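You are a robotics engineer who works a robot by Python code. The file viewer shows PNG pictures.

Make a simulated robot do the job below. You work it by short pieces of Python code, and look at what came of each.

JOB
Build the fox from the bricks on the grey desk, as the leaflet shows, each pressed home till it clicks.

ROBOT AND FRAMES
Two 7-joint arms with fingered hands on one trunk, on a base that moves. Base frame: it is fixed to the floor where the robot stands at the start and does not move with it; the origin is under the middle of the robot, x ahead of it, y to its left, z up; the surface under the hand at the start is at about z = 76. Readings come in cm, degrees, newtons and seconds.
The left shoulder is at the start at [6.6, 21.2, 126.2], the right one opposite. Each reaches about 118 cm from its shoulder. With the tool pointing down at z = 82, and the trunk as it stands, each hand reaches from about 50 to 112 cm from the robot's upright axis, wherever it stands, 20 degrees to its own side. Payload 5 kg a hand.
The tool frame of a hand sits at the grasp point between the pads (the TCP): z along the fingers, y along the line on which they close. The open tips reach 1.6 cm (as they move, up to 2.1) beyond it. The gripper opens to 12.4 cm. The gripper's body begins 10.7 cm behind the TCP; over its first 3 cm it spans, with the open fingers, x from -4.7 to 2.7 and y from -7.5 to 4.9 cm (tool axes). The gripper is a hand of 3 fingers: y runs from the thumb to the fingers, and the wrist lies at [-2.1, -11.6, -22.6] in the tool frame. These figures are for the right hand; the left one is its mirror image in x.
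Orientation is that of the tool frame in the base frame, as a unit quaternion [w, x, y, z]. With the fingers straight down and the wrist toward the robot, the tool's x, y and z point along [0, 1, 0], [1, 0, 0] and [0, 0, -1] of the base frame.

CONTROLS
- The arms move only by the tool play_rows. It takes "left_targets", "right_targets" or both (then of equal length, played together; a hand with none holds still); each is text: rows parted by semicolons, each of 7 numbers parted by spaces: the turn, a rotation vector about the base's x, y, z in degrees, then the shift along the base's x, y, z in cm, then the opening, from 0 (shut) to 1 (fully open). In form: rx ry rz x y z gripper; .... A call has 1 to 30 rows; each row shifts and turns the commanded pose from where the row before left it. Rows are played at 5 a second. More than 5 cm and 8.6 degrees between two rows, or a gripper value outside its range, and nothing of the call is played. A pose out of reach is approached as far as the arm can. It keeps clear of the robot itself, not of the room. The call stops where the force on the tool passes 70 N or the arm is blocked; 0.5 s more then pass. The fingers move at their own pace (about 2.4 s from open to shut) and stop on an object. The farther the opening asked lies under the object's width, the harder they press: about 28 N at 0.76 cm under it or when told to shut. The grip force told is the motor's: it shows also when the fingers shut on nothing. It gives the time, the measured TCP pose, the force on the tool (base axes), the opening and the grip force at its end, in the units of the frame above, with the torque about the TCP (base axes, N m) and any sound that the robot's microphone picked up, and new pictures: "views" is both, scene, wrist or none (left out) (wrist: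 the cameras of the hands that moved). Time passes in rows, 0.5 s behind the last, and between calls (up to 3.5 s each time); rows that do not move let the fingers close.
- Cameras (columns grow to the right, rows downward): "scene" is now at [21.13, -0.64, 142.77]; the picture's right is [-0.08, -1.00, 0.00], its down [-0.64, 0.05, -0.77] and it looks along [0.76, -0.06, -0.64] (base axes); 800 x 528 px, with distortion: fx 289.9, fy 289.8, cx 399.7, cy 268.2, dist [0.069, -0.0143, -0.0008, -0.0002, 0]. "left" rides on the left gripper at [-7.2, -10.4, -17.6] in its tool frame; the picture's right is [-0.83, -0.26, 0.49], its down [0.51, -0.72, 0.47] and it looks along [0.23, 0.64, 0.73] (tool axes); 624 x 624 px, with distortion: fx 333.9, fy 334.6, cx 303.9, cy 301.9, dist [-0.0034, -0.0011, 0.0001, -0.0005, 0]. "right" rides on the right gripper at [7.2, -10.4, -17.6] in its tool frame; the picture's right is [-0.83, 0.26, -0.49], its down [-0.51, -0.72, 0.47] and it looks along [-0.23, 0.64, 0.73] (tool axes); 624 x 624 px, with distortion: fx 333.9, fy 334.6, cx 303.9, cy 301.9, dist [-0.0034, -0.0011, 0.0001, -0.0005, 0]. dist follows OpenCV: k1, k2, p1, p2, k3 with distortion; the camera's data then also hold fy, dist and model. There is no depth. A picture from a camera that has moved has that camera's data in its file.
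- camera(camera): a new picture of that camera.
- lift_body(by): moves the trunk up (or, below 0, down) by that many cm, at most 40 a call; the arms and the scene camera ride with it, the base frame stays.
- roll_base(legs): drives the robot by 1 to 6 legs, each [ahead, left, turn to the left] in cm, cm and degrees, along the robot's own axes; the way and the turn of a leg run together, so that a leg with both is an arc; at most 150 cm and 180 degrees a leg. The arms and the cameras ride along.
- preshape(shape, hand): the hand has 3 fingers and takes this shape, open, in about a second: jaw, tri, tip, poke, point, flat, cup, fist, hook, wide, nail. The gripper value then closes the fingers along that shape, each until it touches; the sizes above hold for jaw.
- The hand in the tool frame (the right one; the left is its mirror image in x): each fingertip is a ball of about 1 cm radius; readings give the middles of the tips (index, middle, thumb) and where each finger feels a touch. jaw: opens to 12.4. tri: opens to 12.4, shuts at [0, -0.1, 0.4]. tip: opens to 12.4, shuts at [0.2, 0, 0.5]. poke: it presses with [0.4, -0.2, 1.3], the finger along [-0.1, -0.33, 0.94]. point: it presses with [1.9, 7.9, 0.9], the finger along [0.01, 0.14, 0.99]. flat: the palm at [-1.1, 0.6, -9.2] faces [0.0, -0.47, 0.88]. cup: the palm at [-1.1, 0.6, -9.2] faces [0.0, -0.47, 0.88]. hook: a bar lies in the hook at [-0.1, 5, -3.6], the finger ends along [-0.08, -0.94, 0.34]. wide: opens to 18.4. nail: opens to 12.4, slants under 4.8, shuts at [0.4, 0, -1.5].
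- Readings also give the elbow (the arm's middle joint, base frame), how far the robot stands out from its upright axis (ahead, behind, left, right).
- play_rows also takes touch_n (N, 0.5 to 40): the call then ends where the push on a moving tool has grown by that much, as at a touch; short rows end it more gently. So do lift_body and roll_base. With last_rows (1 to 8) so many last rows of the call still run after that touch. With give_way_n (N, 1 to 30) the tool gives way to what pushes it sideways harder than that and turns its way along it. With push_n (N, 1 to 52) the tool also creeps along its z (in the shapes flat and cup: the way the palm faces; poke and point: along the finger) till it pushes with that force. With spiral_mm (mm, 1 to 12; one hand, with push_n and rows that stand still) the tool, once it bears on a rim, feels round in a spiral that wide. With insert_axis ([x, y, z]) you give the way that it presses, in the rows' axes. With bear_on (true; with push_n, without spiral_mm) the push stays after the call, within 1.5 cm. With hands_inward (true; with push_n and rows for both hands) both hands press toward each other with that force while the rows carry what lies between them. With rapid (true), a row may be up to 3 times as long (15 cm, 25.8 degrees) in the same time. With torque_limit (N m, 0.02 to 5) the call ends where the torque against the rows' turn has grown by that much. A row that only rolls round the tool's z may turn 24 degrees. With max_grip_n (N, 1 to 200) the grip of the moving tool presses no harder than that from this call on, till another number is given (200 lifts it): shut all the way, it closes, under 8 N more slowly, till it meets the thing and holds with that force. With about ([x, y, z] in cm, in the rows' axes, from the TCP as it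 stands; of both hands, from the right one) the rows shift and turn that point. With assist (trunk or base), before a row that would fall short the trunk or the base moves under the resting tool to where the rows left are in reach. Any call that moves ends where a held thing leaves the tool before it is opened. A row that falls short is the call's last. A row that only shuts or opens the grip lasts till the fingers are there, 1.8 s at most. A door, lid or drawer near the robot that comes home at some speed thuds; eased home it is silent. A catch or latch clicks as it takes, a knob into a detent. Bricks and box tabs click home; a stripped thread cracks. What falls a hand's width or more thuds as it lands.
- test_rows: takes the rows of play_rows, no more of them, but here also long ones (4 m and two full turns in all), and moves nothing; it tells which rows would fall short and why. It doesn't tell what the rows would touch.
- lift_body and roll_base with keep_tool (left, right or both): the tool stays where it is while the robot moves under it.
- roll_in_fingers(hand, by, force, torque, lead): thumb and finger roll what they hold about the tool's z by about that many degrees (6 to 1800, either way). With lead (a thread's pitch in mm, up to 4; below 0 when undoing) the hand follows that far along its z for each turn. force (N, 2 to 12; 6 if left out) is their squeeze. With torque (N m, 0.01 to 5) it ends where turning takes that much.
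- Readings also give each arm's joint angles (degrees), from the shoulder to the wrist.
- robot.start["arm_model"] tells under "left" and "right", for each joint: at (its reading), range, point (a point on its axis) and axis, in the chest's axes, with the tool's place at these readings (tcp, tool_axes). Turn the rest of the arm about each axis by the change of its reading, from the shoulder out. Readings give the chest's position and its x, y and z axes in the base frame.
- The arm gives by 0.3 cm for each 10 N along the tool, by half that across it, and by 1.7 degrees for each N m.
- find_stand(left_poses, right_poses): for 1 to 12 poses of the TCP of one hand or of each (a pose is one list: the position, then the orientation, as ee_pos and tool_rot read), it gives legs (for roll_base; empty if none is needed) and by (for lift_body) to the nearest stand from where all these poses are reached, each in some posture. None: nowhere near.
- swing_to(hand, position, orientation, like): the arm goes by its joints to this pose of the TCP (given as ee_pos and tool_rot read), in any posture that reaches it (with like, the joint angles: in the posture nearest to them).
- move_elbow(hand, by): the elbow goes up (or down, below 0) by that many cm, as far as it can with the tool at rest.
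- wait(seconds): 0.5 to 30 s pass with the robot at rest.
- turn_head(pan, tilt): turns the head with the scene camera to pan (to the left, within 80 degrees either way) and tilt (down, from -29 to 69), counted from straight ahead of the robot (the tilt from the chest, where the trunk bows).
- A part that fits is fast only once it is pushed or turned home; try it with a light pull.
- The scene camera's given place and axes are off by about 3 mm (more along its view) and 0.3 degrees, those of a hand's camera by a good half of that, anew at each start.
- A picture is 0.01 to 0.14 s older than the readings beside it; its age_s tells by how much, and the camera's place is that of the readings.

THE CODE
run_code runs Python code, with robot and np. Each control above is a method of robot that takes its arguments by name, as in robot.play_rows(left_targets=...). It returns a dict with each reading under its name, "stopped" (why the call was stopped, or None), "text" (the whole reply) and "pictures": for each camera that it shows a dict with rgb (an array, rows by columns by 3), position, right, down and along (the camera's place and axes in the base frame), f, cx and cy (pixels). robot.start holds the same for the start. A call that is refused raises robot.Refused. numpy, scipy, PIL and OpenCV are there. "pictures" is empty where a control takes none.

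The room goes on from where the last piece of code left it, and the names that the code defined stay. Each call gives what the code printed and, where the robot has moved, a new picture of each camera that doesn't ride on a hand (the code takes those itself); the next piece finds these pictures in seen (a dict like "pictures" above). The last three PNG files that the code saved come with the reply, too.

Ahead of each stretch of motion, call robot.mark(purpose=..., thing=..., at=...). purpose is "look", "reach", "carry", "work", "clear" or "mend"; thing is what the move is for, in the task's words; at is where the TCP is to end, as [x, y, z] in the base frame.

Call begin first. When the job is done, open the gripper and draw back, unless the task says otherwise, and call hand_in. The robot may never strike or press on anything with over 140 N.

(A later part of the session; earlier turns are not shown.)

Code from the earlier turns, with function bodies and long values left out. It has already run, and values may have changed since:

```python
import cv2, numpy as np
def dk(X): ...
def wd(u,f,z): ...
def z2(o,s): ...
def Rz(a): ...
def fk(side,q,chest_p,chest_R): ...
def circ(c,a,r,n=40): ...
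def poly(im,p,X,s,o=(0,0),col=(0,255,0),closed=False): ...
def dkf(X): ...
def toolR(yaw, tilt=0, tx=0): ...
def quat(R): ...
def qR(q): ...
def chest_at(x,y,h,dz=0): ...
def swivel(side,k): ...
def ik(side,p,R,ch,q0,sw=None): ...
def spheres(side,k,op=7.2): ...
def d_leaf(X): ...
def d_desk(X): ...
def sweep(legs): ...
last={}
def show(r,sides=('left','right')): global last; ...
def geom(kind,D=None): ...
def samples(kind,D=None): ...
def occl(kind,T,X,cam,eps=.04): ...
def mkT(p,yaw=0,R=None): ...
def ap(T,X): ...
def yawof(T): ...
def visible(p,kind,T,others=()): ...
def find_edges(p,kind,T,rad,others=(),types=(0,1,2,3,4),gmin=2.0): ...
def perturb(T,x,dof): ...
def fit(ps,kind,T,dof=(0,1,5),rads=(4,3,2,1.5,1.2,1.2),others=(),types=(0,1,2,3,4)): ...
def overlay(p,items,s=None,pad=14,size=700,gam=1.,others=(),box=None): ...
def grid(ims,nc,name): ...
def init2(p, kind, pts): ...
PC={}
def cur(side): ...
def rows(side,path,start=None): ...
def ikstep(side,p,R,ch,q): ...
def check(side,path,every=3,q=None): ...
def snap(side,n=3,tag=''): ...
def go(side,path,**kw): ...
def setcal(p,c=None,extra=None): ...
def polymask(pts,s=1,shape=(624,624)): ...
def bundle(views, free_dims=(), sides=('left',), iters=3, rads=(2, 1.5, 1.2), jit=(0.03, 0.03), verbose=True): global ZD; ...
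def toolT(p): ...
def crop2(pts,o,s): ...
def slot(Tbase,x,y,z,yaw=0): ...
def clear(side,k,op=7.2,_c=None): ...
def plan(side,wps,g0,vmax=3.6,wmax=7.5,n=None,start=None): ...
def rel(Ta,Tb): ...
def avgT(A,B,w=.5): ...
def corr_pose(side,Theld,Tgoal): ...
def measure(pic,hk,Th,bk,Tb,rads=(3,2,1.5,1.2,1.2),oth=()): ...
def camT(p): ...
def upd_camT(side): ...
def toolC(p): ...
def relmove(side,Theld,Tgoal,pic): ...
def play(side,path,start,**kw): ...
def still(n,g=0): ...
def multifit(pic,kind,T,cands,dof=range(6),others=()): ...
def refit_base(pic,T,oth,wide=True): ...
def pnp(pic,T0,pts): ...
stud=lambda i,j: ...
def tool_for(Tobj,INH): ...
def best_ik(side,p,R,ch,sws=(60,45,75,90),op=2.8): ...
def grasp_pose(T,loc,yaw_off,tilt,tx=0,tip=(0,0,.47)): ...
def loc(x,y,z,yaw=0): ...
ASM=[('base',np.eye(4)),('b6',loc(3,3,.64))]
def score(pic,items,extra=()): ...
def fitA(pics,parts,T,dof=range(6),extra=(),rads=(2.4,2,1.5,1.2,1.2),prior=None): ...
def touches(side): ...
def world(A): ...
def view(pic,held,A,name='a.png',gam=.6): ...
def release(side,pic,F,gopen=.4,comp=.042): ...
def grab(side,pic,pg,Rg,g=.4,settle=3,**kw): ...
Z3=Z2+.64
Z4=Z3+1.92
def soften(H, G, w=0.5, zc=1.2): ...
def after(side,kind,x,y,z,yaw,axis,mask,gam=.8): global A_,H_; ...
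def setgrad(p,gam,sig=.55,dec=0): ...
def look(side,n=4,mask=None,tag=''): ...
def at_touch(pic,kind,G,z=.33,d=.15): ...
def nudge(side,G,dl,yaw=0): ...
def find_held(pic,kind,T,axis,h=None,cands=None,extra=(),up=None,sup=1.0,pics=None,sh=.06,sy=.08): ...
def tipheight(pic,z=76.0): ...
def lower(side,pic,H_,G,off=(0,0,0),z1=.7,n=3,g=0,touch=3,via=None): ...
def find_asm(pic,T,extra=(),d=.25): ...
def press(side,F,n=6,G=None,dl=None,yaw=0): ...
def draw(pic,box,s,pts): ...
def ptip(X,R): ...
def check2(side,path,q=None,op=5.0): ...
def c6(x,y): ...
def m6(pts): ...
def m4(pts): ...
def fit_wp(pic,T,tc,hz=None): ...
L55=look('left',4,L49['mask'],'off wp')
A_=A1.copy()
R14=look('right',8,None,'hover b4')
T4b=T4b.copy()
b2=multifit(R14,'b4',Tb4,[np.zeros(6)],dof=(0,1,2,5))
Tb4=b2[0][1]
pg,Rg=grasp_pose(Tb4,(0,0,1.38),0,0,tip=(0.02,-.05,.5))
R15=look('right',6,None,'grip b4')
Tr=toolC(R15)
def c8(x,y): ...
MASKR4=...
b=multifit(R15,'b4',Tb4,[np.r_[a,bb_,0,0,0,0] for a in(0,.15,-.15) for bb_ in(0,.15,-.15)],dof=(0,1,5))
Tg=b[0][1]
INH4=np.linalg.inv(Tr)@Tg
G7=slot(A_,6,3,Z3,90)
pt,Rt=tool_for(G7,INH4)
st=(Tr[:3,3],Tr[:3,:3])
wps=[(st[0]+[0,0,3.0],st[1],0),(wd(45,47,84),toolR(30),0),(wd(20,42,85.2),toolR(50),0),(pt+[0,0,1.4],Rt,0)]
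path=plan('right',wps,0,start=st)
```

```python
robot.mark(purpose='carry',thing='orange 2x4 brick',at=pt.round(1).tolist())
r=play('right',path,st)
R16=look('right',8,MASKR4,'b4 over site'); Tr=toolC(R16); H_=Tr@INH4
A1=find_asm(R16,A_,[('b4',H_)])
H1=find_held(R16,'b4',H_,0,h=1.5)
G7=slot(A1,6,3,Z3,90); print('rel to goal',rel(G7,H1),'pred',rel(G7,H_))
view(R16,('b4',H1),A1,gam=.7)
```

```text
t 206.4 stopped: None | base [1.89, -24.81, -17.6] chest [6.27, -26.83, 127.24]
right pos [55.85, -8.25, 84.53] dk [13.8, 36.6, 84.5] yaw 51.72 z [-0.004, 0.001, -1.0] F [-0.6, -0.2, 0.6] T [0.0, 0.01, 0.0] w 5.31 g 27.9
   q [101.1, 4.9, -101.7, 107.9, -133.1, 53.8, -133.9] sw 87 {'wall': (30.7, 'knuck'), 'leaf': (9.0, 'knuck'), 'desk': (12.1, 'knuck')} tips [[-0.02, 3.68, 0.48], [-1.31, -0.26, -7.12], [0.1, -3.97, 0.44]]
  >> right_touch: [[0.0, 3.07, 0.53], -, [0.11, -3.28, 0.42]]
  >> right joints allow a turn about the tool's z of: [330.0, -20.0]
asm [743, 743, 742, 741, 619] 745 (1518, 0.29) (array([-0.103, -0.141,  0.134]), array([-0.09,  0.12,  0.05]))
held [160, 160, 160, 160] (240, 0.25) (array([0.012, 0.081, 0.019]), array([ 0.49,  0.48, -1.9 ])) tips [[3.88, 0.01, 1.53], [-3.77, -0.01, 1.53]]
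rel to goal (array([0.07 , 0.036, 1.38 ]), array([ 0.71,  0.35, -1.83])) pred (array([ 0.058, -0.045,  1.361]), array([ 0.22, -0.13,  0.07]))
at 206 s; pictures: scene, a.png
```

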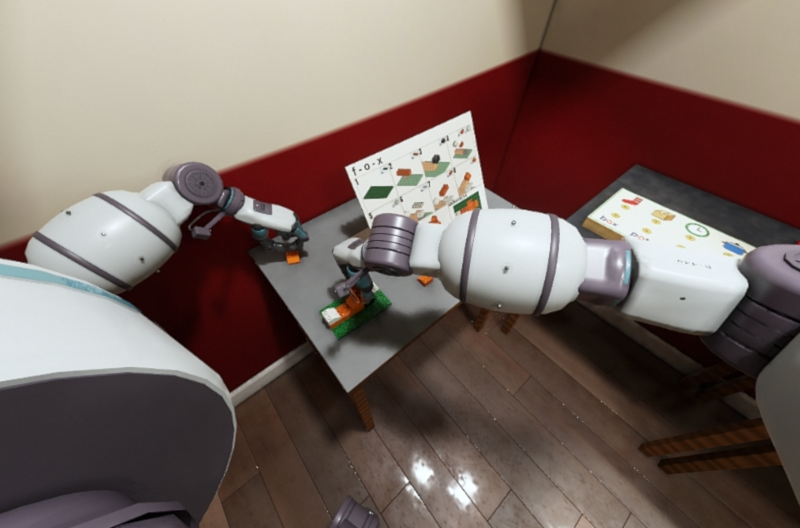

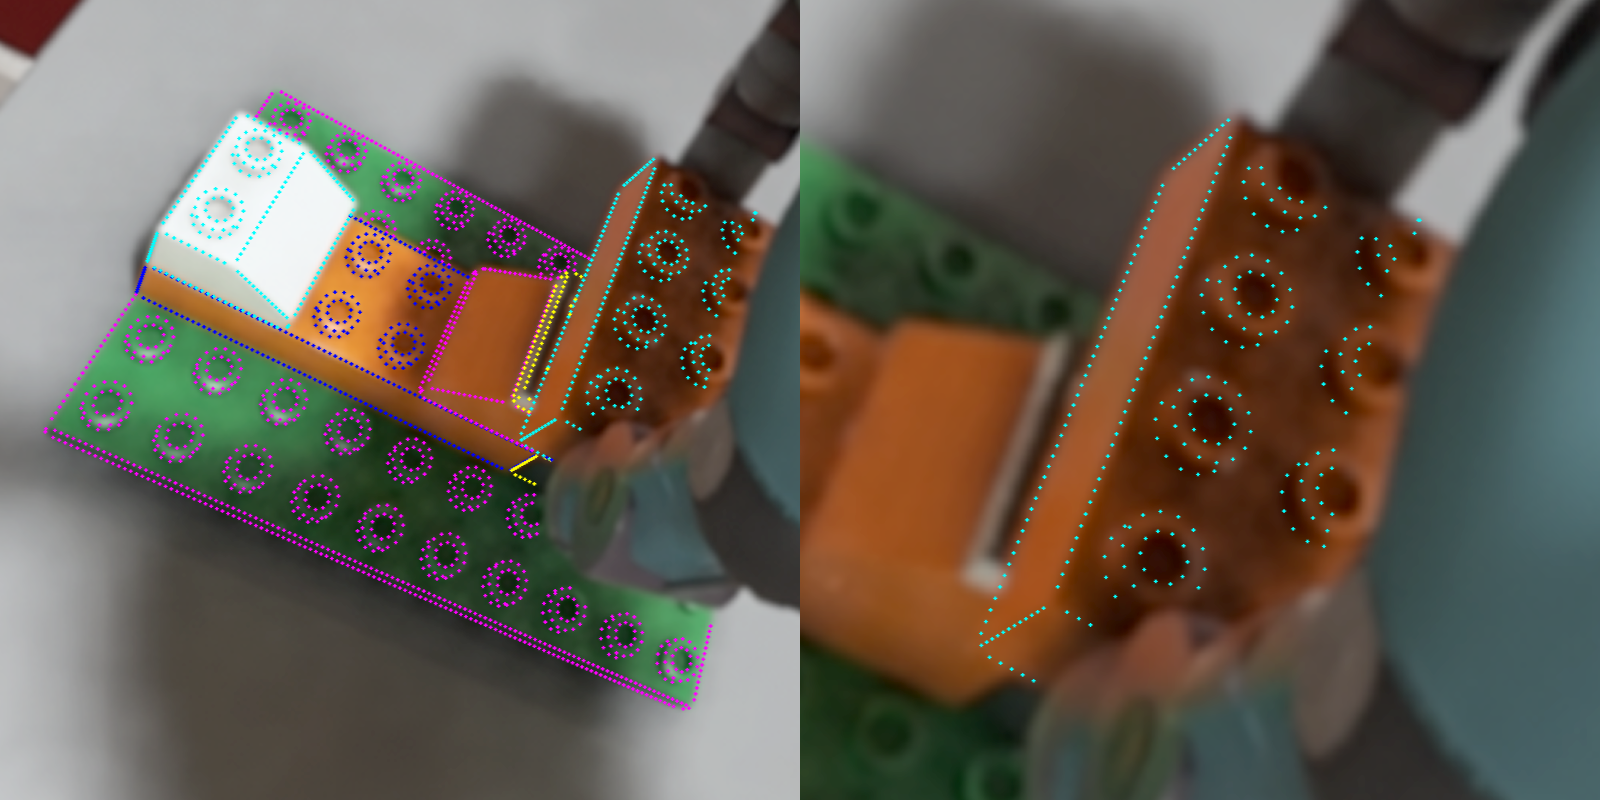

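```python
A_=A1.copy()
r,INH4=lower('right',R16,H1,G7)
R17=look('right',8,MASKR4,'b4 touch'); Tr=toolC(R17); H_=Tr@INH4
A1=find_asm(R17,A_,[('b4',H_)]); A_=A1.copy(); G7=slot(A_,6,3,Z3,90)
print('pred',rel(G7,H_))
H1=find_held(R17,'b4',H_,0,h=1.53); print('rel to goal',rel(G7,H1))
T1=at_touch(R17,'b4',G7)
view(R17,('b4',H1),A_,gam=.7)
```

```text
t 208.3 stopped: stopped in row 7 (right hand): the force on the tool changed by as much as was asked; the commanded pose now lies on the row's line, as far along as the tool got | base [1.89, -24.81, -17.5] chest [6.26, -26.83, 127.24]
right pos [56.03, -8.31, 83.76] dk [14.0, 36.5, 83.8] yaw 53.38 z [0.008, 0.006, -1.0] F [-0.4, -0.4, 0.3] T [0.03, -0.02, 0.01] w 5.34 g 27.7
   q [100.6, 5.1, -102.5, 107.5, -133.9, 52.1, -135.4] sw 87 {'wall': (30.8, 'knuck'), 'leaf': (9.0, 'knuck'), 'desk': (11.2, 'knuck')} tips [[-0.02, 3.68, 0.48], [-1.31, -0.26, -7.12], [0.01, -3.99, 0.38]]
  >> right_touch: [[-0.03, 3.22, 0.5], -, [-0.02, -3.33, 0.37]]
  >> right joints allow a turn about the tool's z of: [360.0, -20.0]
  >> stopped in row 7 (right hand): the force on the tool changed by as much as was asked; the commanded pose now lies on the row's line, as far along as the tool got
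asm [766, 765, 765, 762, 733] 764 (1483, 0.29) (array([-0.015, -0.167, -0.052]), array([-0.01,  0.04, -0.02]))
pred (array([ 0.075, -0.024,  0.436]), array([ 0.24, -0.25, -0.15]))
held [159, 159, 159, 159] (237, 0.24) (array([ 0.008, -0.071, -0.001]), array([-0.06, -0.04,  1.24])) tips [[3.88, -0.01, 1.53], [-3.79, 0.05, 1.59]]
rel to goal (array([ 0.083, -0.095,  0.435]), array([ 0.18, -0.29,  1.09]))
at touch [156, 156, 155, 155] (239, 0.25) (array([ 0.134, -0.133,  0.33 ]), array([0.  , 0.01, 1.11])) tips [[3.82, 0.03, 1.65], [-3.85, 0.09, 1.68]]
at 208 s; pictures: scene, a.png
```

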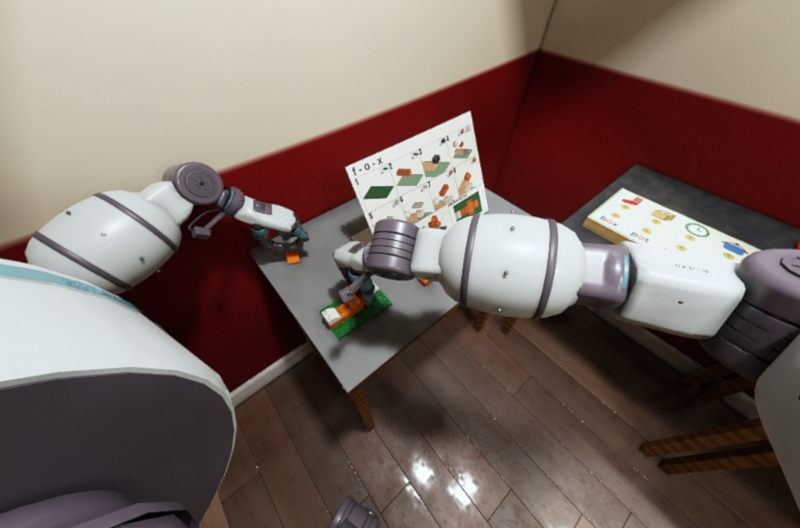

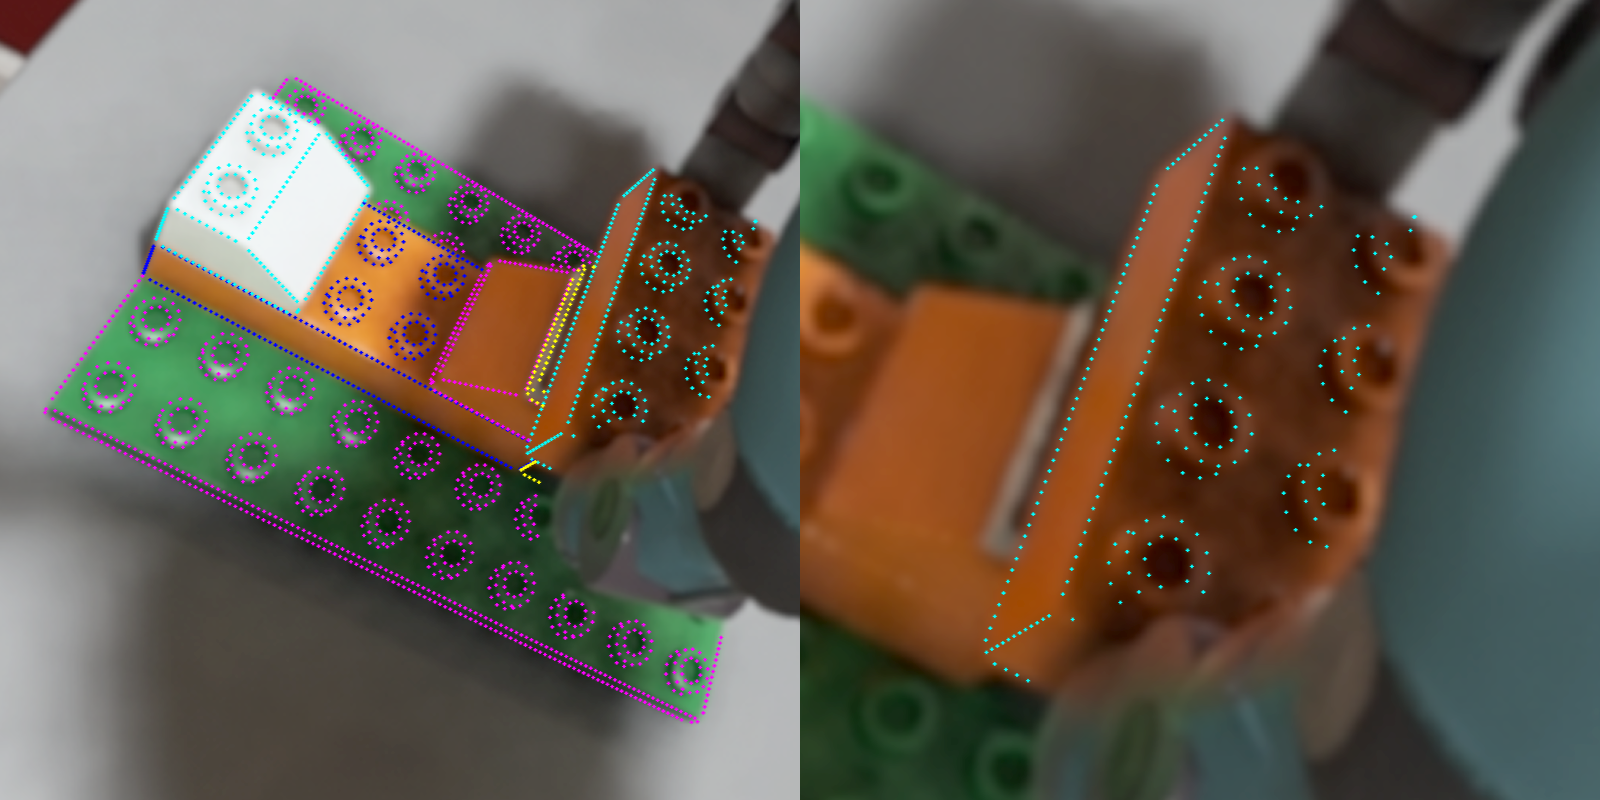

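```python
d=G7[:3,:3]@[-.09,.10,0]
r=robot.play_rows(right_targets=f'0 0 -1.1 {d[0]:.3f} {d[1]:.3f} -0.04 0'); show(r,['right'])
INH4=np.linalg.inv(Tr)@H1
R18=look('right',8,MASKR4,'b4 touch'); Tr=toolC(R18); H_=Tr@INH4
A1=find_asm(R18,A_,[('b4',H_)]); A_=A1.copy(); G7=slot(A_,6,3,Z3,90)
H1=find_held(R18,'b4',H_,0,h=1.55); print('rel to goal',rel(G7,H1))
```

```text
t 208.7 stopped: None | base [1.89, -24.81, -17.5] chest [6.23, -26.84, 127.24]
right pos [56.04, -8.33, 83.76] dk [14.0, 36.6, 83.8] yaw 52.45 z [0.02, 0.008, -1.0] F [-0.3, 0.2, 2.0] T [0.02, 0.01, 0.04] w 5.34 g 28.1
   q [100.2, 5.2, -102.3, 107.9, -135.4, 53.0, -133.9] sw 87 {'wall': (30.9, 'knuck'), 'leaf': (9.0, 'knuck'), 'desk': (11.3, 'knuck')} tips [[-0.02, 3.68, 0.48], [-1.31, -0.26, -7.12], [0.01, -3.99, 0.38]]
  >> right_touch: [[-0.01, 3.07, 0.5], -, [-0.01, -3.33, 0.36]]
  >> right joints allow a turn about the tool's z of: [360.0, -20.0]
asm [799, 799, 798, 797, 439] 797 (1499, 0.29) (array([0.055, 0.177, 0.126]), array([ 0.08, -0.08,  0.  ]))
held [157, 157, 156, 154] (226, 0.25) (array([ 0.013, -0.002, -0.011]), array([ 0.27, -0.14,  0.13])) tips [[3.87, -0.01, 1.53], [-3.8, 0.07, 1.61]]
rel to goal (array([ 0.095, -0.127,  0.421]), array([ 0.14, -0.83,  0.18]))
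at 209 s; pictures: scene
```

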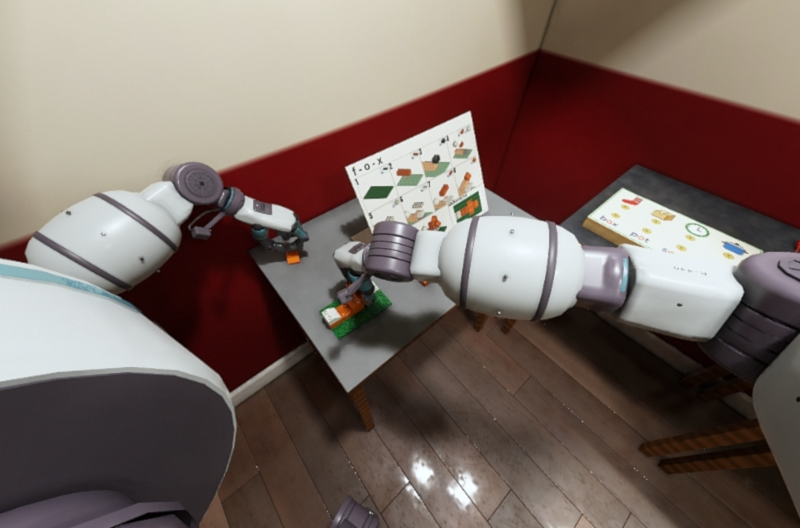

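```python
INH4=np.linalg.inv(Tr)@H1
r=nudge('right',G7,(-.09,.12),0)
R19=look('right',8,MASKR4,'b4 touch'); Tr=toolC(R19); H_=Tr@INH4
A1=find_asm(R19,A_,[('b4',H_)]); A_=A1.copy(); G7=slot(A_,6,3,Z3,90)
H1=find_held(R19,'b4',H_,0,h=1.55); print('rel to goal',rel(G7,H1))
T1=at_touch(R19,'b4',G7)
view(R19,('b4',H1),A_,gam=.7)
```

```text
t 209.8 stopped: None | base [1.89, -24.81, -17.5] chest [6.27, -26.82, 127.24]
right pos [55.86, -8.29, 83.62] dk [13.8, 36.6, 83.6] yaw 52.45 z [0.02, 0.008, -1.0] F [-0.8, -0.2, 0.4] T [0.03, 0.0, 0.0] w 5.34 g 27.9
   q [100.1, 5.2, -102.4, 108.2, -135.7, 53.1, -133.7] sw 87 {'wall': (31.0, 'knuck'), 'leaf': (9.2, 'knuck'), 'desk': (11.2, 'knuck')} tips [[-0.02, 3.68, 0.48], [-1.31, -0.26, -7.12], [0.01, -3.99, 0.38]]
  >> right_touch: [[0.0, 3.08, 0.51], -, [-0.01, -3.23, 0.47]]
  >> right joints allow a turn about the tool's z of: [360.0, -20.0]
asm [760, 759, 759, 756, 401] 757 (1455, 0.28) (array([-0.182, -0.147, -0.119]), array([-0.07, -0.1 , -0.05]))
held [149, 148, 148, 148] (235, 0.27) (array([ 0.001, -0.055, -0.002]), array([-1.61,  0.01,  0.03])) tips [[3.86, 0.0, 1.53], [-3.81, 0.08, 1.62]]
rel to goal (array([ 0.026, -0.026,  0.367]), array([-1.42, -0.86,  0.24]))
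at touch [132, 132, 132, 131] (232, 0.3) (array([0.001, 0.009, 0.329]), array([-0.  , -0.  , -0.06])) tips [[3.87, 0.03, 1.62], [-3.8, 0.06, 1.59]]
at 210 s; pictures: scene, a.png
```

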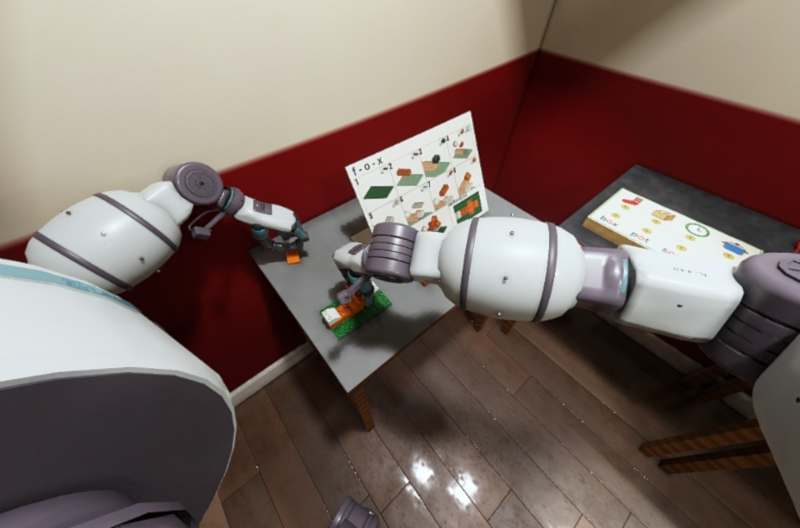

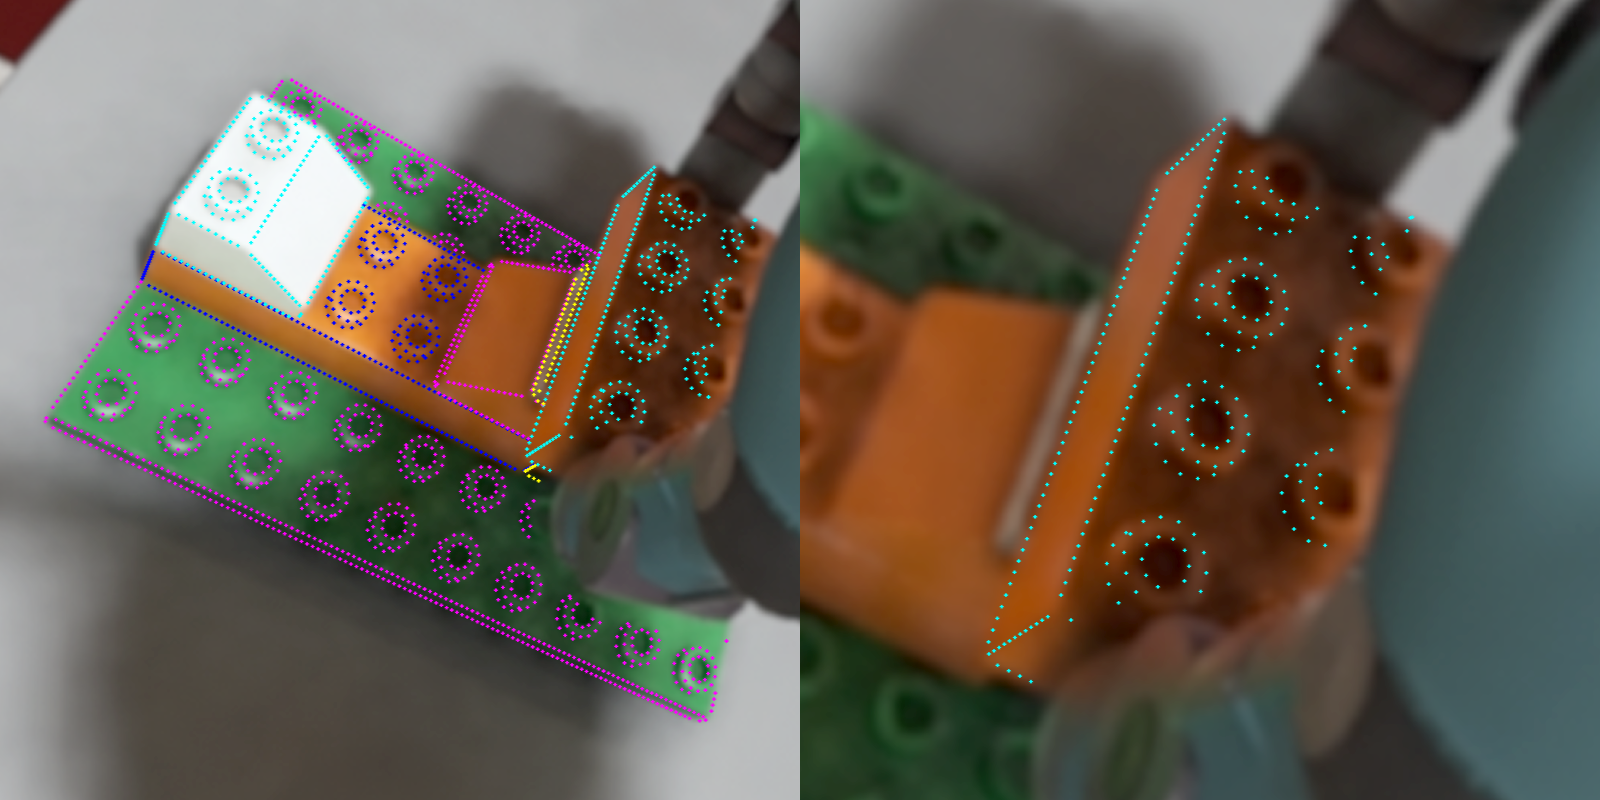

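```python
rv=G7[:3,1]*.7
robot.mark(purpose='work',thing='orange 2x4 brick (press it home)',at=(Tr[:3,3]-[0,0,.35]).round(1).tolist())
r=robot.play_rows(right_targets=f'{rv[0]:.2f} {rv[1]:.2f} 0 0 0 0 0; '+still(7),push_n=24,insert_axis=[0,0,-1]); show(r,['right'])
R20=look('right',8,MASKR4,'b4 pressed'); Tr=toolC(R20)
A1=find_asm(R20,A_,[('b4',G7)]); A_=A1.copy(); G7=slot(A_,6,3,Z3,90)
T1,q=fitA(R20,[('b4',np.eye(4))],G7,dof=(2,3,4),extra=world(A_),rads=(2,1.6,1.2,1.2,1.0)); print('   z,tilt',q,rel(G7,T1))
T1=at_touch(R20,'b4',G7,z=0)
view(R20,('b4',G7),A_,gam=.7)
```

```text
t 211.6 stopped: None | base [1.89, -24.81, -17.5] chest [6.14, -26.88, 127.28]
right pos [55.8, -8.27, 83.05] dk [13.8, 36.6, 83.0] yaw 52.44 z [0.013, -0.005, -1.0] F [0.6, -2.3, 22.4] T [-0.1, 0.08, -0.01] w 5.43 g 27.8
   q [100.1, 4.6, -102.8, 107.3, -135.1, 53.2, -134.1] sw 87 {'wall': (30.8, 'knuck'), 'leaf': (9.1, 'knuck'), 'desk': (10.7, 'knuck')} tips [[-0.02, 3.68, 0.48], [-1.31, -0.26, -7.12], [-0.18, -4.0, 0.33]]
  >> left_mean force: [0.19, 0.09, 0.13]
  >> right_mean force: [0.24, -2.1, 19.25]
  >> right_touch: [[-0.01, 3.07, 0.46], -, [-0.09, -3.26, 0.24]]
  >> right joints allow a turn about the tool's z of: [360.0, -20.0]
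  >> heard: click
asm [730, 729, 729, 729, 722] 736 (1425, 0.29) (array([-0.076,  0.018,  0.117]), array([-0.1 ,  0.17,  0.08]))
   z,tilt (212, 0.23) (array([-0.  , -0.  , -0.02]), array([-0.16,  0.76, -0.  ]))
at touch [137, 137, 137, 136] (210, 0.24) (array([0.012, 0.012, 0.001]), array([0.  , 0.  , 0.25])) tips [[3.88, 0.04, 1.38], [-3.8, -0.07, 1.51]]
at 212 s; pictures: scene, a.png
```

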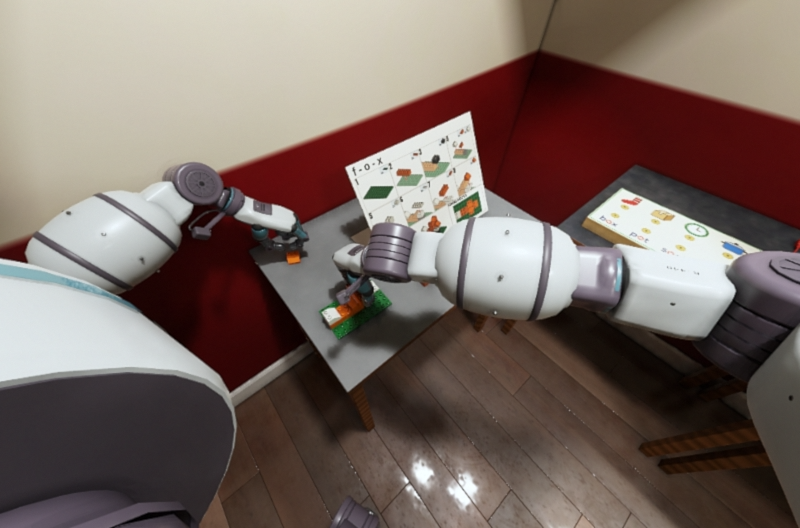

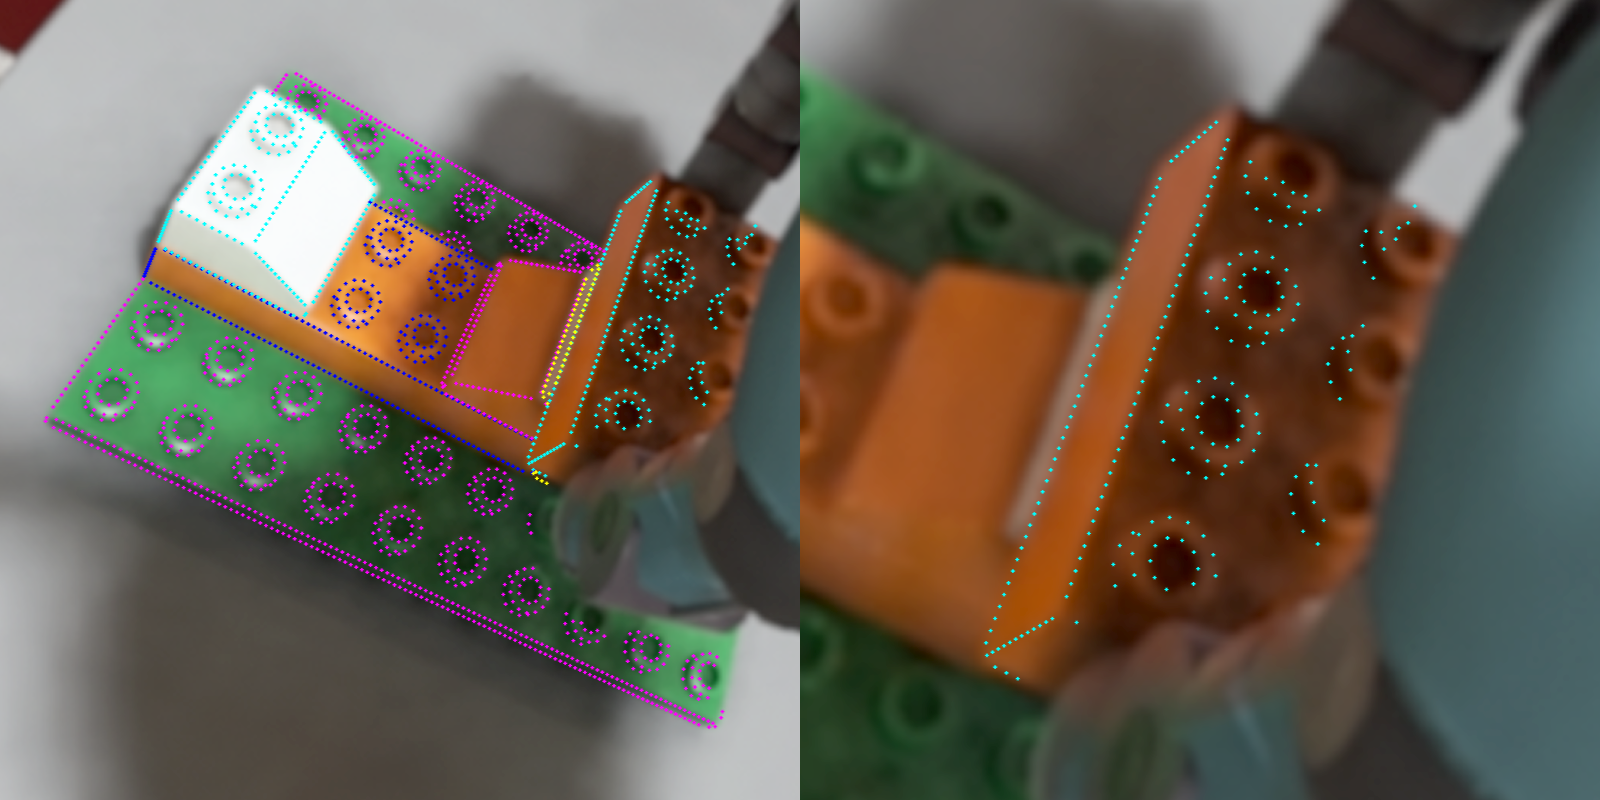

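```python
ASM.append(('b4',loc(6,3,Z3,90)))
TsA=PC['sA'][1].copy(); TsA[2,3]=76.0
L55b=dict(L55); L55b['mask']=None
b=multifit(L55b,'sl',TsA,[np.r_[a,bb_,0,0,0,0] for a in(0,.25,-.25) for bb_ in(0,.25,-.25)],dof=(0,1,5)); print([(round(x[0],1),rel(TsA,x[1])) for x in b[:3]]); 
grid([overlay(L55b,[('sl',b[0][1])],gam=.8,size=600,pad=20)],1,'a.png')
TsA=b[0][1]; PC['sA'][1]=TsA
st,pre,s1=release('right',R20,22.4,gopen=.64,comp=.056)
ch=(last['chest position'],last['chest axes'])
for t_ in(0,-8):
    pgA,RgA=grasp_pose(TsA,(-.1,0,1.3),90,t_)
    path=pre+plan('right',[(s1[0]+[0,0,3.0],s1[1],.64),(wd(24,41,85),toolR(100,t_/2),.45),(pgA+[0,0,2.6],RgA,.4)],.64,start=s1)
    q_=check('right',path,every=4)
print(robot.test_rows(right_targets=rows('right',path,st))['text'])
```

```text
[(79.5, (array([-0.029, -0.076,  0.   ]), array([ 0. ,  0. , -0.5]))), (79.4, (array([-0.029, -0.077,  0.   ]), array([ 0.  ,  0.  , -0.51]))), (79.4, (array([-0.029, -0.077,  0.   ]), array([ 0.  ,  0.  , -0.51])))]
   0 [13.6, 36.6, 82.5] err 0.0 sw 87 [100.0, 4.0, -103.0, 107.0, -136.0, 53.0, -134.0] {'wall': (31.3, 'knuck'), 'leaf': (9.3, 'knuck'), 'desk': (10.0, 'knuck')}
   4 [13.6, 36.6, 86.1] err 0.0 sw 88 [103.0, 5.0, -102.0, 109.0, -131.0, 53.0, -136.0] {'wall': (30.2, 'knuck'), 'leaf': (9.7, 'knuck'), 'desk': (13.7, 'knuck')}
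   7 [17.8, 38.7, 85.8] err 1.1 sw 103 [113.0, 6.0, -111.0, 103.0, -100.0, 33.0, -172.0] {'wall': (32.2, 'knuck'), 'leaf': (8.7, 'knuck'), 'desk': (13.3, 'knuck')}
   8 [20.0, 39.7, 85.6] err 8.4 sw 97 [109.0, 9.0, -106.0, 99.0, -89.0, 38.0, -172.0] {'wall': (32.6, 'knuck'), 'leaf': (7.2, 'knuck'), 'desk': (13.3, 'knuck')}
   9 [22.1, 40.5, 85.3] err 14.2 sw 81 [98.0, 10.0, -92.0, 94.0, -89.0, 54.0, -172.0] {'wall': (32.6, 'knuck'), 'leaf': (6.0, 'knuck'), 'desk': (13.1, 'knuck')}
   10 [23.9, 41.0, 85.0] err 18.8 sw 70 [90.0, 8.0, -82.0, 88.0, -90.0, 65.0, -172.0] {'wall': (32.3, 'knuck'), 'leaf': (5.1, 'knuck'), 'desk': (12.8, 'knuck')}
   11 [25.3, 41.2, 84.6] err 22.7 sw 63 [87.0, 5.0, -76.0, 82.0, -90.0, 74.0, -172.0] {'wall': (31.6, 'knuck'), 'leaf': (4.2, 'knuck'), 'desk': (12.2, 'knuck')}
   12 [26.7, 41.4, 84.0] err 26.5 sw 59 [85.0, 1.0, -72.0, 75.0, -90.0, 81.0, -172.0] {'wall': (30.7, 'knuck'), 'leaf': (3.2, 'knuck'), 'desk': (11.3, 'knuck')}
   13 [28.1, 41.5, 83.3] err 30.2 sw 56 [85.0, -3.0, -70.0, 67.0, -90.0, 87.0, -172.0] {'wall': (29.6, 'hand'), 'leaf': (1.9, 'knuck'), 'desk': (10.1, 'knuck')}
   14 [29.4, 41.6, 82.4] err 34.2 sw 56 [86.0, -7.0, -69.0, 57.0, -90.0, 92.0, -172.0] {'wall': (28.0, 'hand'), 'leaf': (0.4, 'knuck'), 'desk': (8.6, 'knuck')}
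   15 [30.7, 41.7, 81.4] err 38.6 sw 56 [89.0, -15.0, -70.0, 41.0, -89.0, 98.0, -172.0] {'wall': (26.3, 'hand'), 'leaf': (-1.5, 'knuck'), 'desk': (6.7, 'knuck')}
   16 [31.5, 41.7, 80.6] err 45.0 sw 64 [95.0, -23.0, -74.0, 10.0, -92.0, 99.0, -172.0] {'wall': (29.3, 'cam'), 'leaf': (-0.2, 'knuck'), 'desk': (1.7, 'knuck')}
   17 [31.8, 41.7, 80.4] err 46.0 sw -120 [102.0, -23.0, -66.0, 2.0, -83.0, 111.0, -172.0] {'wall': (32.4, 'cam'), 'leaf': (6.7, 'knuck'), 'desk': (13.5, 'knuck')}
  worst {'wall': (26.3, 'hand', 15), 'leaf': (-1.5, 'knuck', 15), 'desk': (1.7, 'knuck', 16)} rows 18
   0 [13.6, 36.6, 82.5] err 0.0 sw 87 [100.0, 4.0, -103.0, 107.0, -136.0, 53.0, -134.0] {'wall': (31.3, 'knuck'), 'leaf': (9.3, 'knuck'), 'desk': (10.0, 'knuck')}
   4 [13.6, 36.6, 86.2] err 0.0 sw 88 [103.0, 5.0, -101.0, 109.0, -132.0, 54.0, -136.0] {'wall': (30.1, 'knuck'), 'leaf': (9.7, 'knuck'), 'desk': (13.7, 'knuck')}
   8 [19.2, 39.3, 85.7] err 4.2 sw 109 [118.0, 6.0, -115.0, 102.0, -93.0, 27.0, -172.0] {'wall': (32.8, 'knuck'), 'leaf': (8.2, 'knuck'), 'desk': (13.4, 'knuck')}
   9 [21.2, 40.2, 85.4] err 11.1 sw 95 [107.0, 10.0, -103.0, 98.0, -89.0, 40.0, -172.0] {'wall': (32.9, 'knuck'), 'leaf': (6.9, 'knuck'), 'desk': (13.4, 'knuck')}
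   10 [23.0, 40.8, 85.2] err 16.2 sw 81 [97.0, 11.0, -91.0, 94.0, -90.0, 53.0, -172.0] {'wall': (32.9, 'knuck'), 'leaf': (6.0, 'knuck'), 'desk': (13.2, 'knuck')}
   11 [24.5, 41.1, 84.9] err 20.4 sw 71 [91.0, 9.0, -83.0, 89.0, -90.0, 63.0, -172.0] {'wall': (32.4, 'knuck'), 'leaf': (5.2, 'knuck'), 'desk': (13.0, 'knuck')}
   12 [25.8, 41.3, 84.4] err 24.2 sw 65 [87.0, 6.0, -77.0, 84.0, -90.0, 71.0, -172.0] {'wall': (31.7, 'knuck'), 'leaf': (4.5, 'knuck'), 'desk': (12.5, 'knuck')}
   13 [27.1, 41.4, 83.8] err 27.8 sw 60 [85.0, 3.0, -73.0, 78.0, -90.0, 78.0, -172.0] {'wall': (30.9, 'knuck'), 'leaf': (3.6, 'knuck'), 'desk': (11.8, 'knuck')}
   14 [28.4, 41.6, 83.1] err 31.5 sw 57 [85.0, -0.0, -70.0, 71.0, -90.0, 83.0, -172.0] {'wall': (30.1, 'knuck'), 'leaf': (2.4, 'knuck'), 'desk': (10.8, 'knuck')}
   15 [29.6, 41.7, 82.2] err 35.2 sw 55 [85.0, -4.0, -69.0, 62.0, -89.0, 88.0, -172.0] {'wall': (28.9, 'hand'), 'leaf': (1.1, 'knuck'), 'desk': (9.6, 'knuck')}
   16 [30.7, 41.8, 81.3] err 39.1 sw 55 [87.0, -10.0, -68.0, 50.0, -88.0, 94.0, -172.0] {'wall': (27.4, 'hand'), 'leaf': (-0.5, 'knuck'), 'desk': (8.1, 'knuck')}
   17 [31.6, 41.8, 80.6] err 43.4 sw 57 [90.0, -17.0, -70.0, 35.0, -91.0, 98.0, -172.0] {'wall': (25.3, 'hand'), 'leaf': (-1.9, 'hand'), 'desk': (6.2, 'knuck')}
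   18 [31.8, 41.8, 80.4] err 42.7 sw 60 [87.0, -4.0, -74.0, 66.0, -95.0, 85.0, -172.0] {'wall': (28.5, 'hand'), 'leaf': (-0.1, 'knuck'), 'desk': (7.7, 'knuck')}
  worst {'wall': (25.3, 'hand', 17), 'leaf': (-1.9, 'hand', 17), 'desk': (6.2, 'knuck', 17)} rows 19
right hand would fall short: row 15, 16, 17, 18 (row 15: joint 3, 5 at its end (1 is at the shoulder); short by 1.3 cm and 6.0 degrees; another posture of the arm reaches the last pose; with assist the robot looks for a place from which the rows are in reach)
right fingertips at the last pose, as now bent (base frame): [[64.7, -20.8, 79.9], [68.1, -23.0, 87.6], [71.0, -25.3, 80.1]]
at 212 s; pictures: scene, a.png
```

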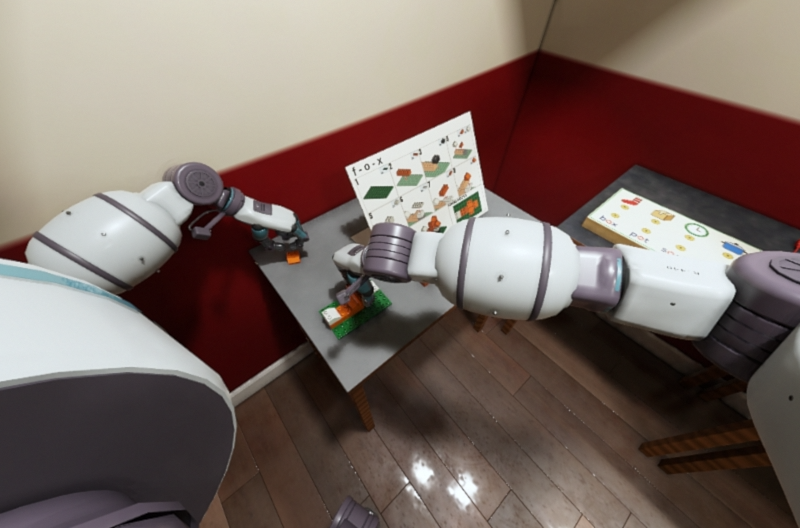

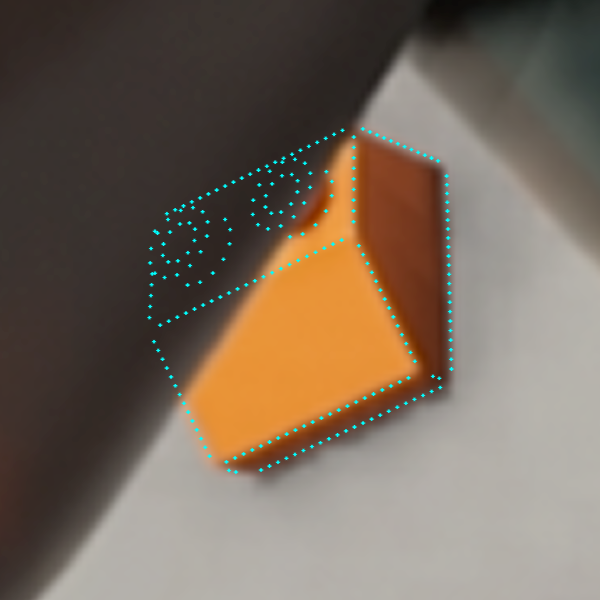

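```python
TsD=PC['sD'][1].copy(); TsD[2,3]=76.0
b=multifit(R14,'sl',TsD,[np.r_[a,bb_,0,0,0,0] for a in(0,.25,-.25) for bb_ in(0,.25,-.25)],dof=(0,1,5)); print([(round(x[0],1),rel(TsD,x[1])) for x in b[:3]]); 
grid([overlay(R14,[('sl',b[0][1])],gam=.8,size=600,pad=20)],1,'a.png')
TsD=b[0][1]; PC['sD'][1]=TsD; print(dk(TsD[:3,3]),yawof(TsD))
Gf=slot(A_,6,2,Z4,90)
for t_ in(0,8,15,20):
    pgD,RgD=grasp_pose(TsD,(0,0,1.3),-90,t_)
    path=pre+plan('right',[(s1[0]+[0,0,3.0],s1[1],.64),(wd(35,45,85.5),toolR(30,t_/2),.45),(wd(56,46.4,82.5),RgD,.4),(pgD+[0,0,2.6],RgD,.4)],.64,start=s1)
    o=check2('right',path,op=3.5)
    pe,Re=grasp_pose(Gf,(0,0,1.3),-90,t_)
    back=plan('right',[(pgD,RgD,0),(pgD+[0,0,3],RgD,0),(wd(35,46,86),toolR(-15,t_),0),(wd(19,41,87),Re,0),(pe+[0,0,1.3],Re,0),(pe,Re,0)],0,start=(pgD+[0,0,2.6],RgD))
    o2=check2('right',back,q=o[0],op=2.6)
    print(t_,o[0].round(0),o[1]['leaf'],o[2],o[3],'| back',o2[0].round(0),o2[1]['leaf'],o2[2],o2[3])
```

```text
[(138.6, (array([-0.084,  0.342,  0.   ]), array([ 0.  ,  0.  , -0.34]))), (65.2, (array([-0.089,  0.058,  0.   ]), array([0.  , 0.  , 0.27]))), (65.0, (array([-0.089,  0.057,  0.   ]), array([0.  , 0.  , 0.24])))]
[[60.6 46.7 76. ]] 94.35951523759937
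0 [ 100.   16.  -96.   71. -128.   48. -132.] (7.8, 'knuck', 6) 0.02 90 | back [  94.  -11.  -99.  102. -140.  114.  -52.] (10.5, 'knuck', 0) 0.39 77
8 [  99.   18.  -94.   70. -121.   42. -135.] (7.7, 'knuck', 6) 0.02 89 | back [  88.   -7.  -96.  106. -151.  114.  -53.] (11.0, 'knuck', 0) 0.02 70
15 [  98.   19.  -92.   69. -113.   38. -140.] (7.7, 'knuck', 6) 0.01 88 | back [  85.   -5.  -96.  110. -157.  111.  -51.] (11.5, 'knuck', 0) 0.02 68
20 [  97.   20.  -91.   67. -106.   35. -145.] (7.6, 'knuck', 6) 0.01 87 | back [  83.   -3.  -96.  112. -163.  109.  -50.] (11.8, 'knuck', 0) 0.02 65
at 212 s; pictures: a.png
```

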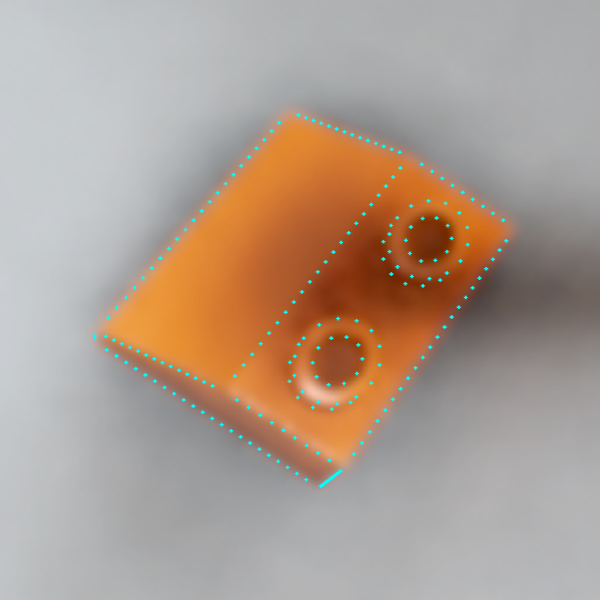

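```python
TIPR=(0.1,-0.1,.39); TIPL=(-0.1,-0.05,.40)
for t_,tx_ in((15,0),(15,-3),(20,-3),(10,-3)):
    pe,Re=grasp_pose(Gf,(-.25,0,1.55),-90,t_,tx_,TIPR)
    for sw in(80,90,100):
        q_,e=ik('right',pe,Re,ch,[101,-7,-108,103,-132,100,-43],sw); k=fk('right',q_,*ch); print(t_,tx_,sw,q_.round(0),round(e,2),k['pts'][3].round(0))
pe,Re=grasp_pose(Gf,(-.25,0,1.55),-90,15,-3,TIPR)
fs=robot.find_stand(right_poses=[list(map(float,pe))+[float(a) for a in quat(Re)],list(map(float,pe+[0,0,1.5]))+[float(a) for a in quat(Re)]]); print(fs['text'])
Gb=slot(A_,6,4,Z4,-90); pe2,Re2=grasp_pose(Gb,(-.25,0,1.55),90,6,-3,TIPL)
for dz_ in(0,1.5,3): print(ik('left',pe2+[0,0,dz_],Re2,ch,[-1,61,8,140,40,-65,21],66))
fs=robot.find_stand(left_poses=[list(map(float,pe2))+[float(a) for a in quat(Re2)],list(map(float,pe2+[0,0,2.5]))+[float(a) for a in quat(Re2)]]); print(fs['text'])
```

```text
15 0 80 [  95.   -6. -103.  111. -147.  107.  -41.] 0.0 [ 46. -53. 110.]
15 0 90 [ 103.   -8. -108.  111. -140.  101.  -34.] 0.0 [ 48. -52. 115.]
15 0 100 [ 110.  -11. -113.  111. -134.   96.  -27.] 0.0 [ 49. -50. 121.]
15 -3 80 [  95.   -7. -104.  110. -150.  109.  -40.] 0.0 [ 46. -52. 109.]
15 -3 90 [ 102.   -9. -109.  110. -142.  104.  -33.] 0.0 [ 48. -51. 115.]
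15 -3 100 [ 110.  -12. -113.  110. -136.   99.  -26.] 0.0 [ 49. -49. 121.]
20 -3 80 [  94.   -5. -105.  113. -154.  107.  -37.] 0.0 [ 46. -53. 109.]
20 -3 90 [ 102.   -8. -110.  113. -146.  103.  -29.] 0.0 [ 48. -52. 115.]
20 -3 100 [ 109.  -11. -115.  113. -140.   98.  -22.] 0.0 [ 49. -50. 120.]
10 -3 80 [  95.   -9. -103.  108. -146.  111.  -43.] 0.0 [ 46. -51. 110.]
10 -3 90 [ 103.  -11. -108.  108. -138.  106.  -36.] 0.0 [ 48. -50. 115.]
10 -3 100 [ 110.  -13. -113.  108. -131.  100.  -30.] 0.0 [ 49. -48. 121.]
legs: []
by: 0.0
(array([ -2.65123517,  53.01602788,  12.24781501, 139.93486552,
        39.50119545, -64.37765126,  12.85428597]), np.float64(2.4437168633008344e-14))
(array([ -2.24934987,  53.85299023,  13.55865863, 140.93412117,
        40.98071274, -65.75349998,  13.48430703]), np.float64(1.441198756602413e-12))
(array([ -1.77946563,  54.72773666,  14.87819579, 141.86643902,
        42.5336275 , -67.10780448,  14.14372886]), np.float64(3.360750839992425e-13))
legs: []
by: 0.0
at 212 s; pictures: scene
```

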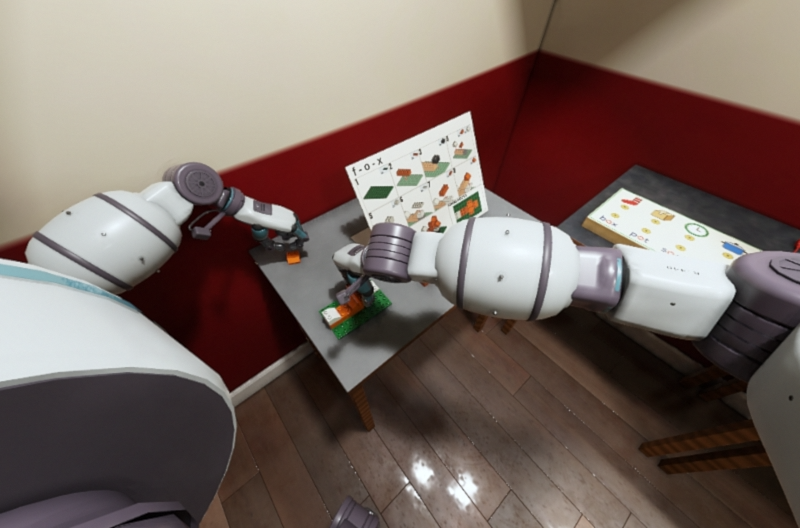

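```python
pgD,RgD=grasp_pose(TsD,(-.25,0,1.55),-90,15,-3,TIPR)
path=pre+plan('right',[(s1[0]+[0,0,3.0],s1[1],.64),(wd(35,45,85.5),toolR(30,7),.45),(wd(56,46.6,82.8),RgD,.4),(pgD+[0,0,2.6],RgD,.4)],.64,start=s1)
path=pre+[pre[-1]]+path[3:]
print(len(path),check2('right',path,op=3.5)[1:])
n0=7
robot.mark(purpose='clear',thing='orange 2x4 brick',at=(s1[0]+[0,0,3]).round(1).tolist())
tr=robot.test_rows(right_targets=rows('right',path,st)); print(tr['text'])
print([dk(p_[0])[0].tolist() for p_ in path[:9]])
```

```text
21 ({'wall': (30.8, 'knuck', 0), 'leaf': (7.6, 'knuck', 7), 'desk': (7.7, 'knuck', 20)}, np.float64(0.01), 88, [56.1, 61.1, 101.1], [37.8, 99.9, 112.2])
every row is in reach
right fingertips at the last pose, as now bent (base frame): [[92.2, -43.8, 80.3], [88.1, -47.3, 87.1], [84.5, -44.4, 80.1]]
[[13.6, 36.6, 82.5], [13.6, 36.6, 83.2], [13.6, 36.6, 83.2], [13.6, 36.6, 83.2], [13.6, 36.6, 84.5], [13.7, 36.6, 86.2], [15.0, 37.3, 86.1], [17.7, 38.6, 86.1], [21.4, 40.4, 86.0]]
at 212 s; pictures: scene
```

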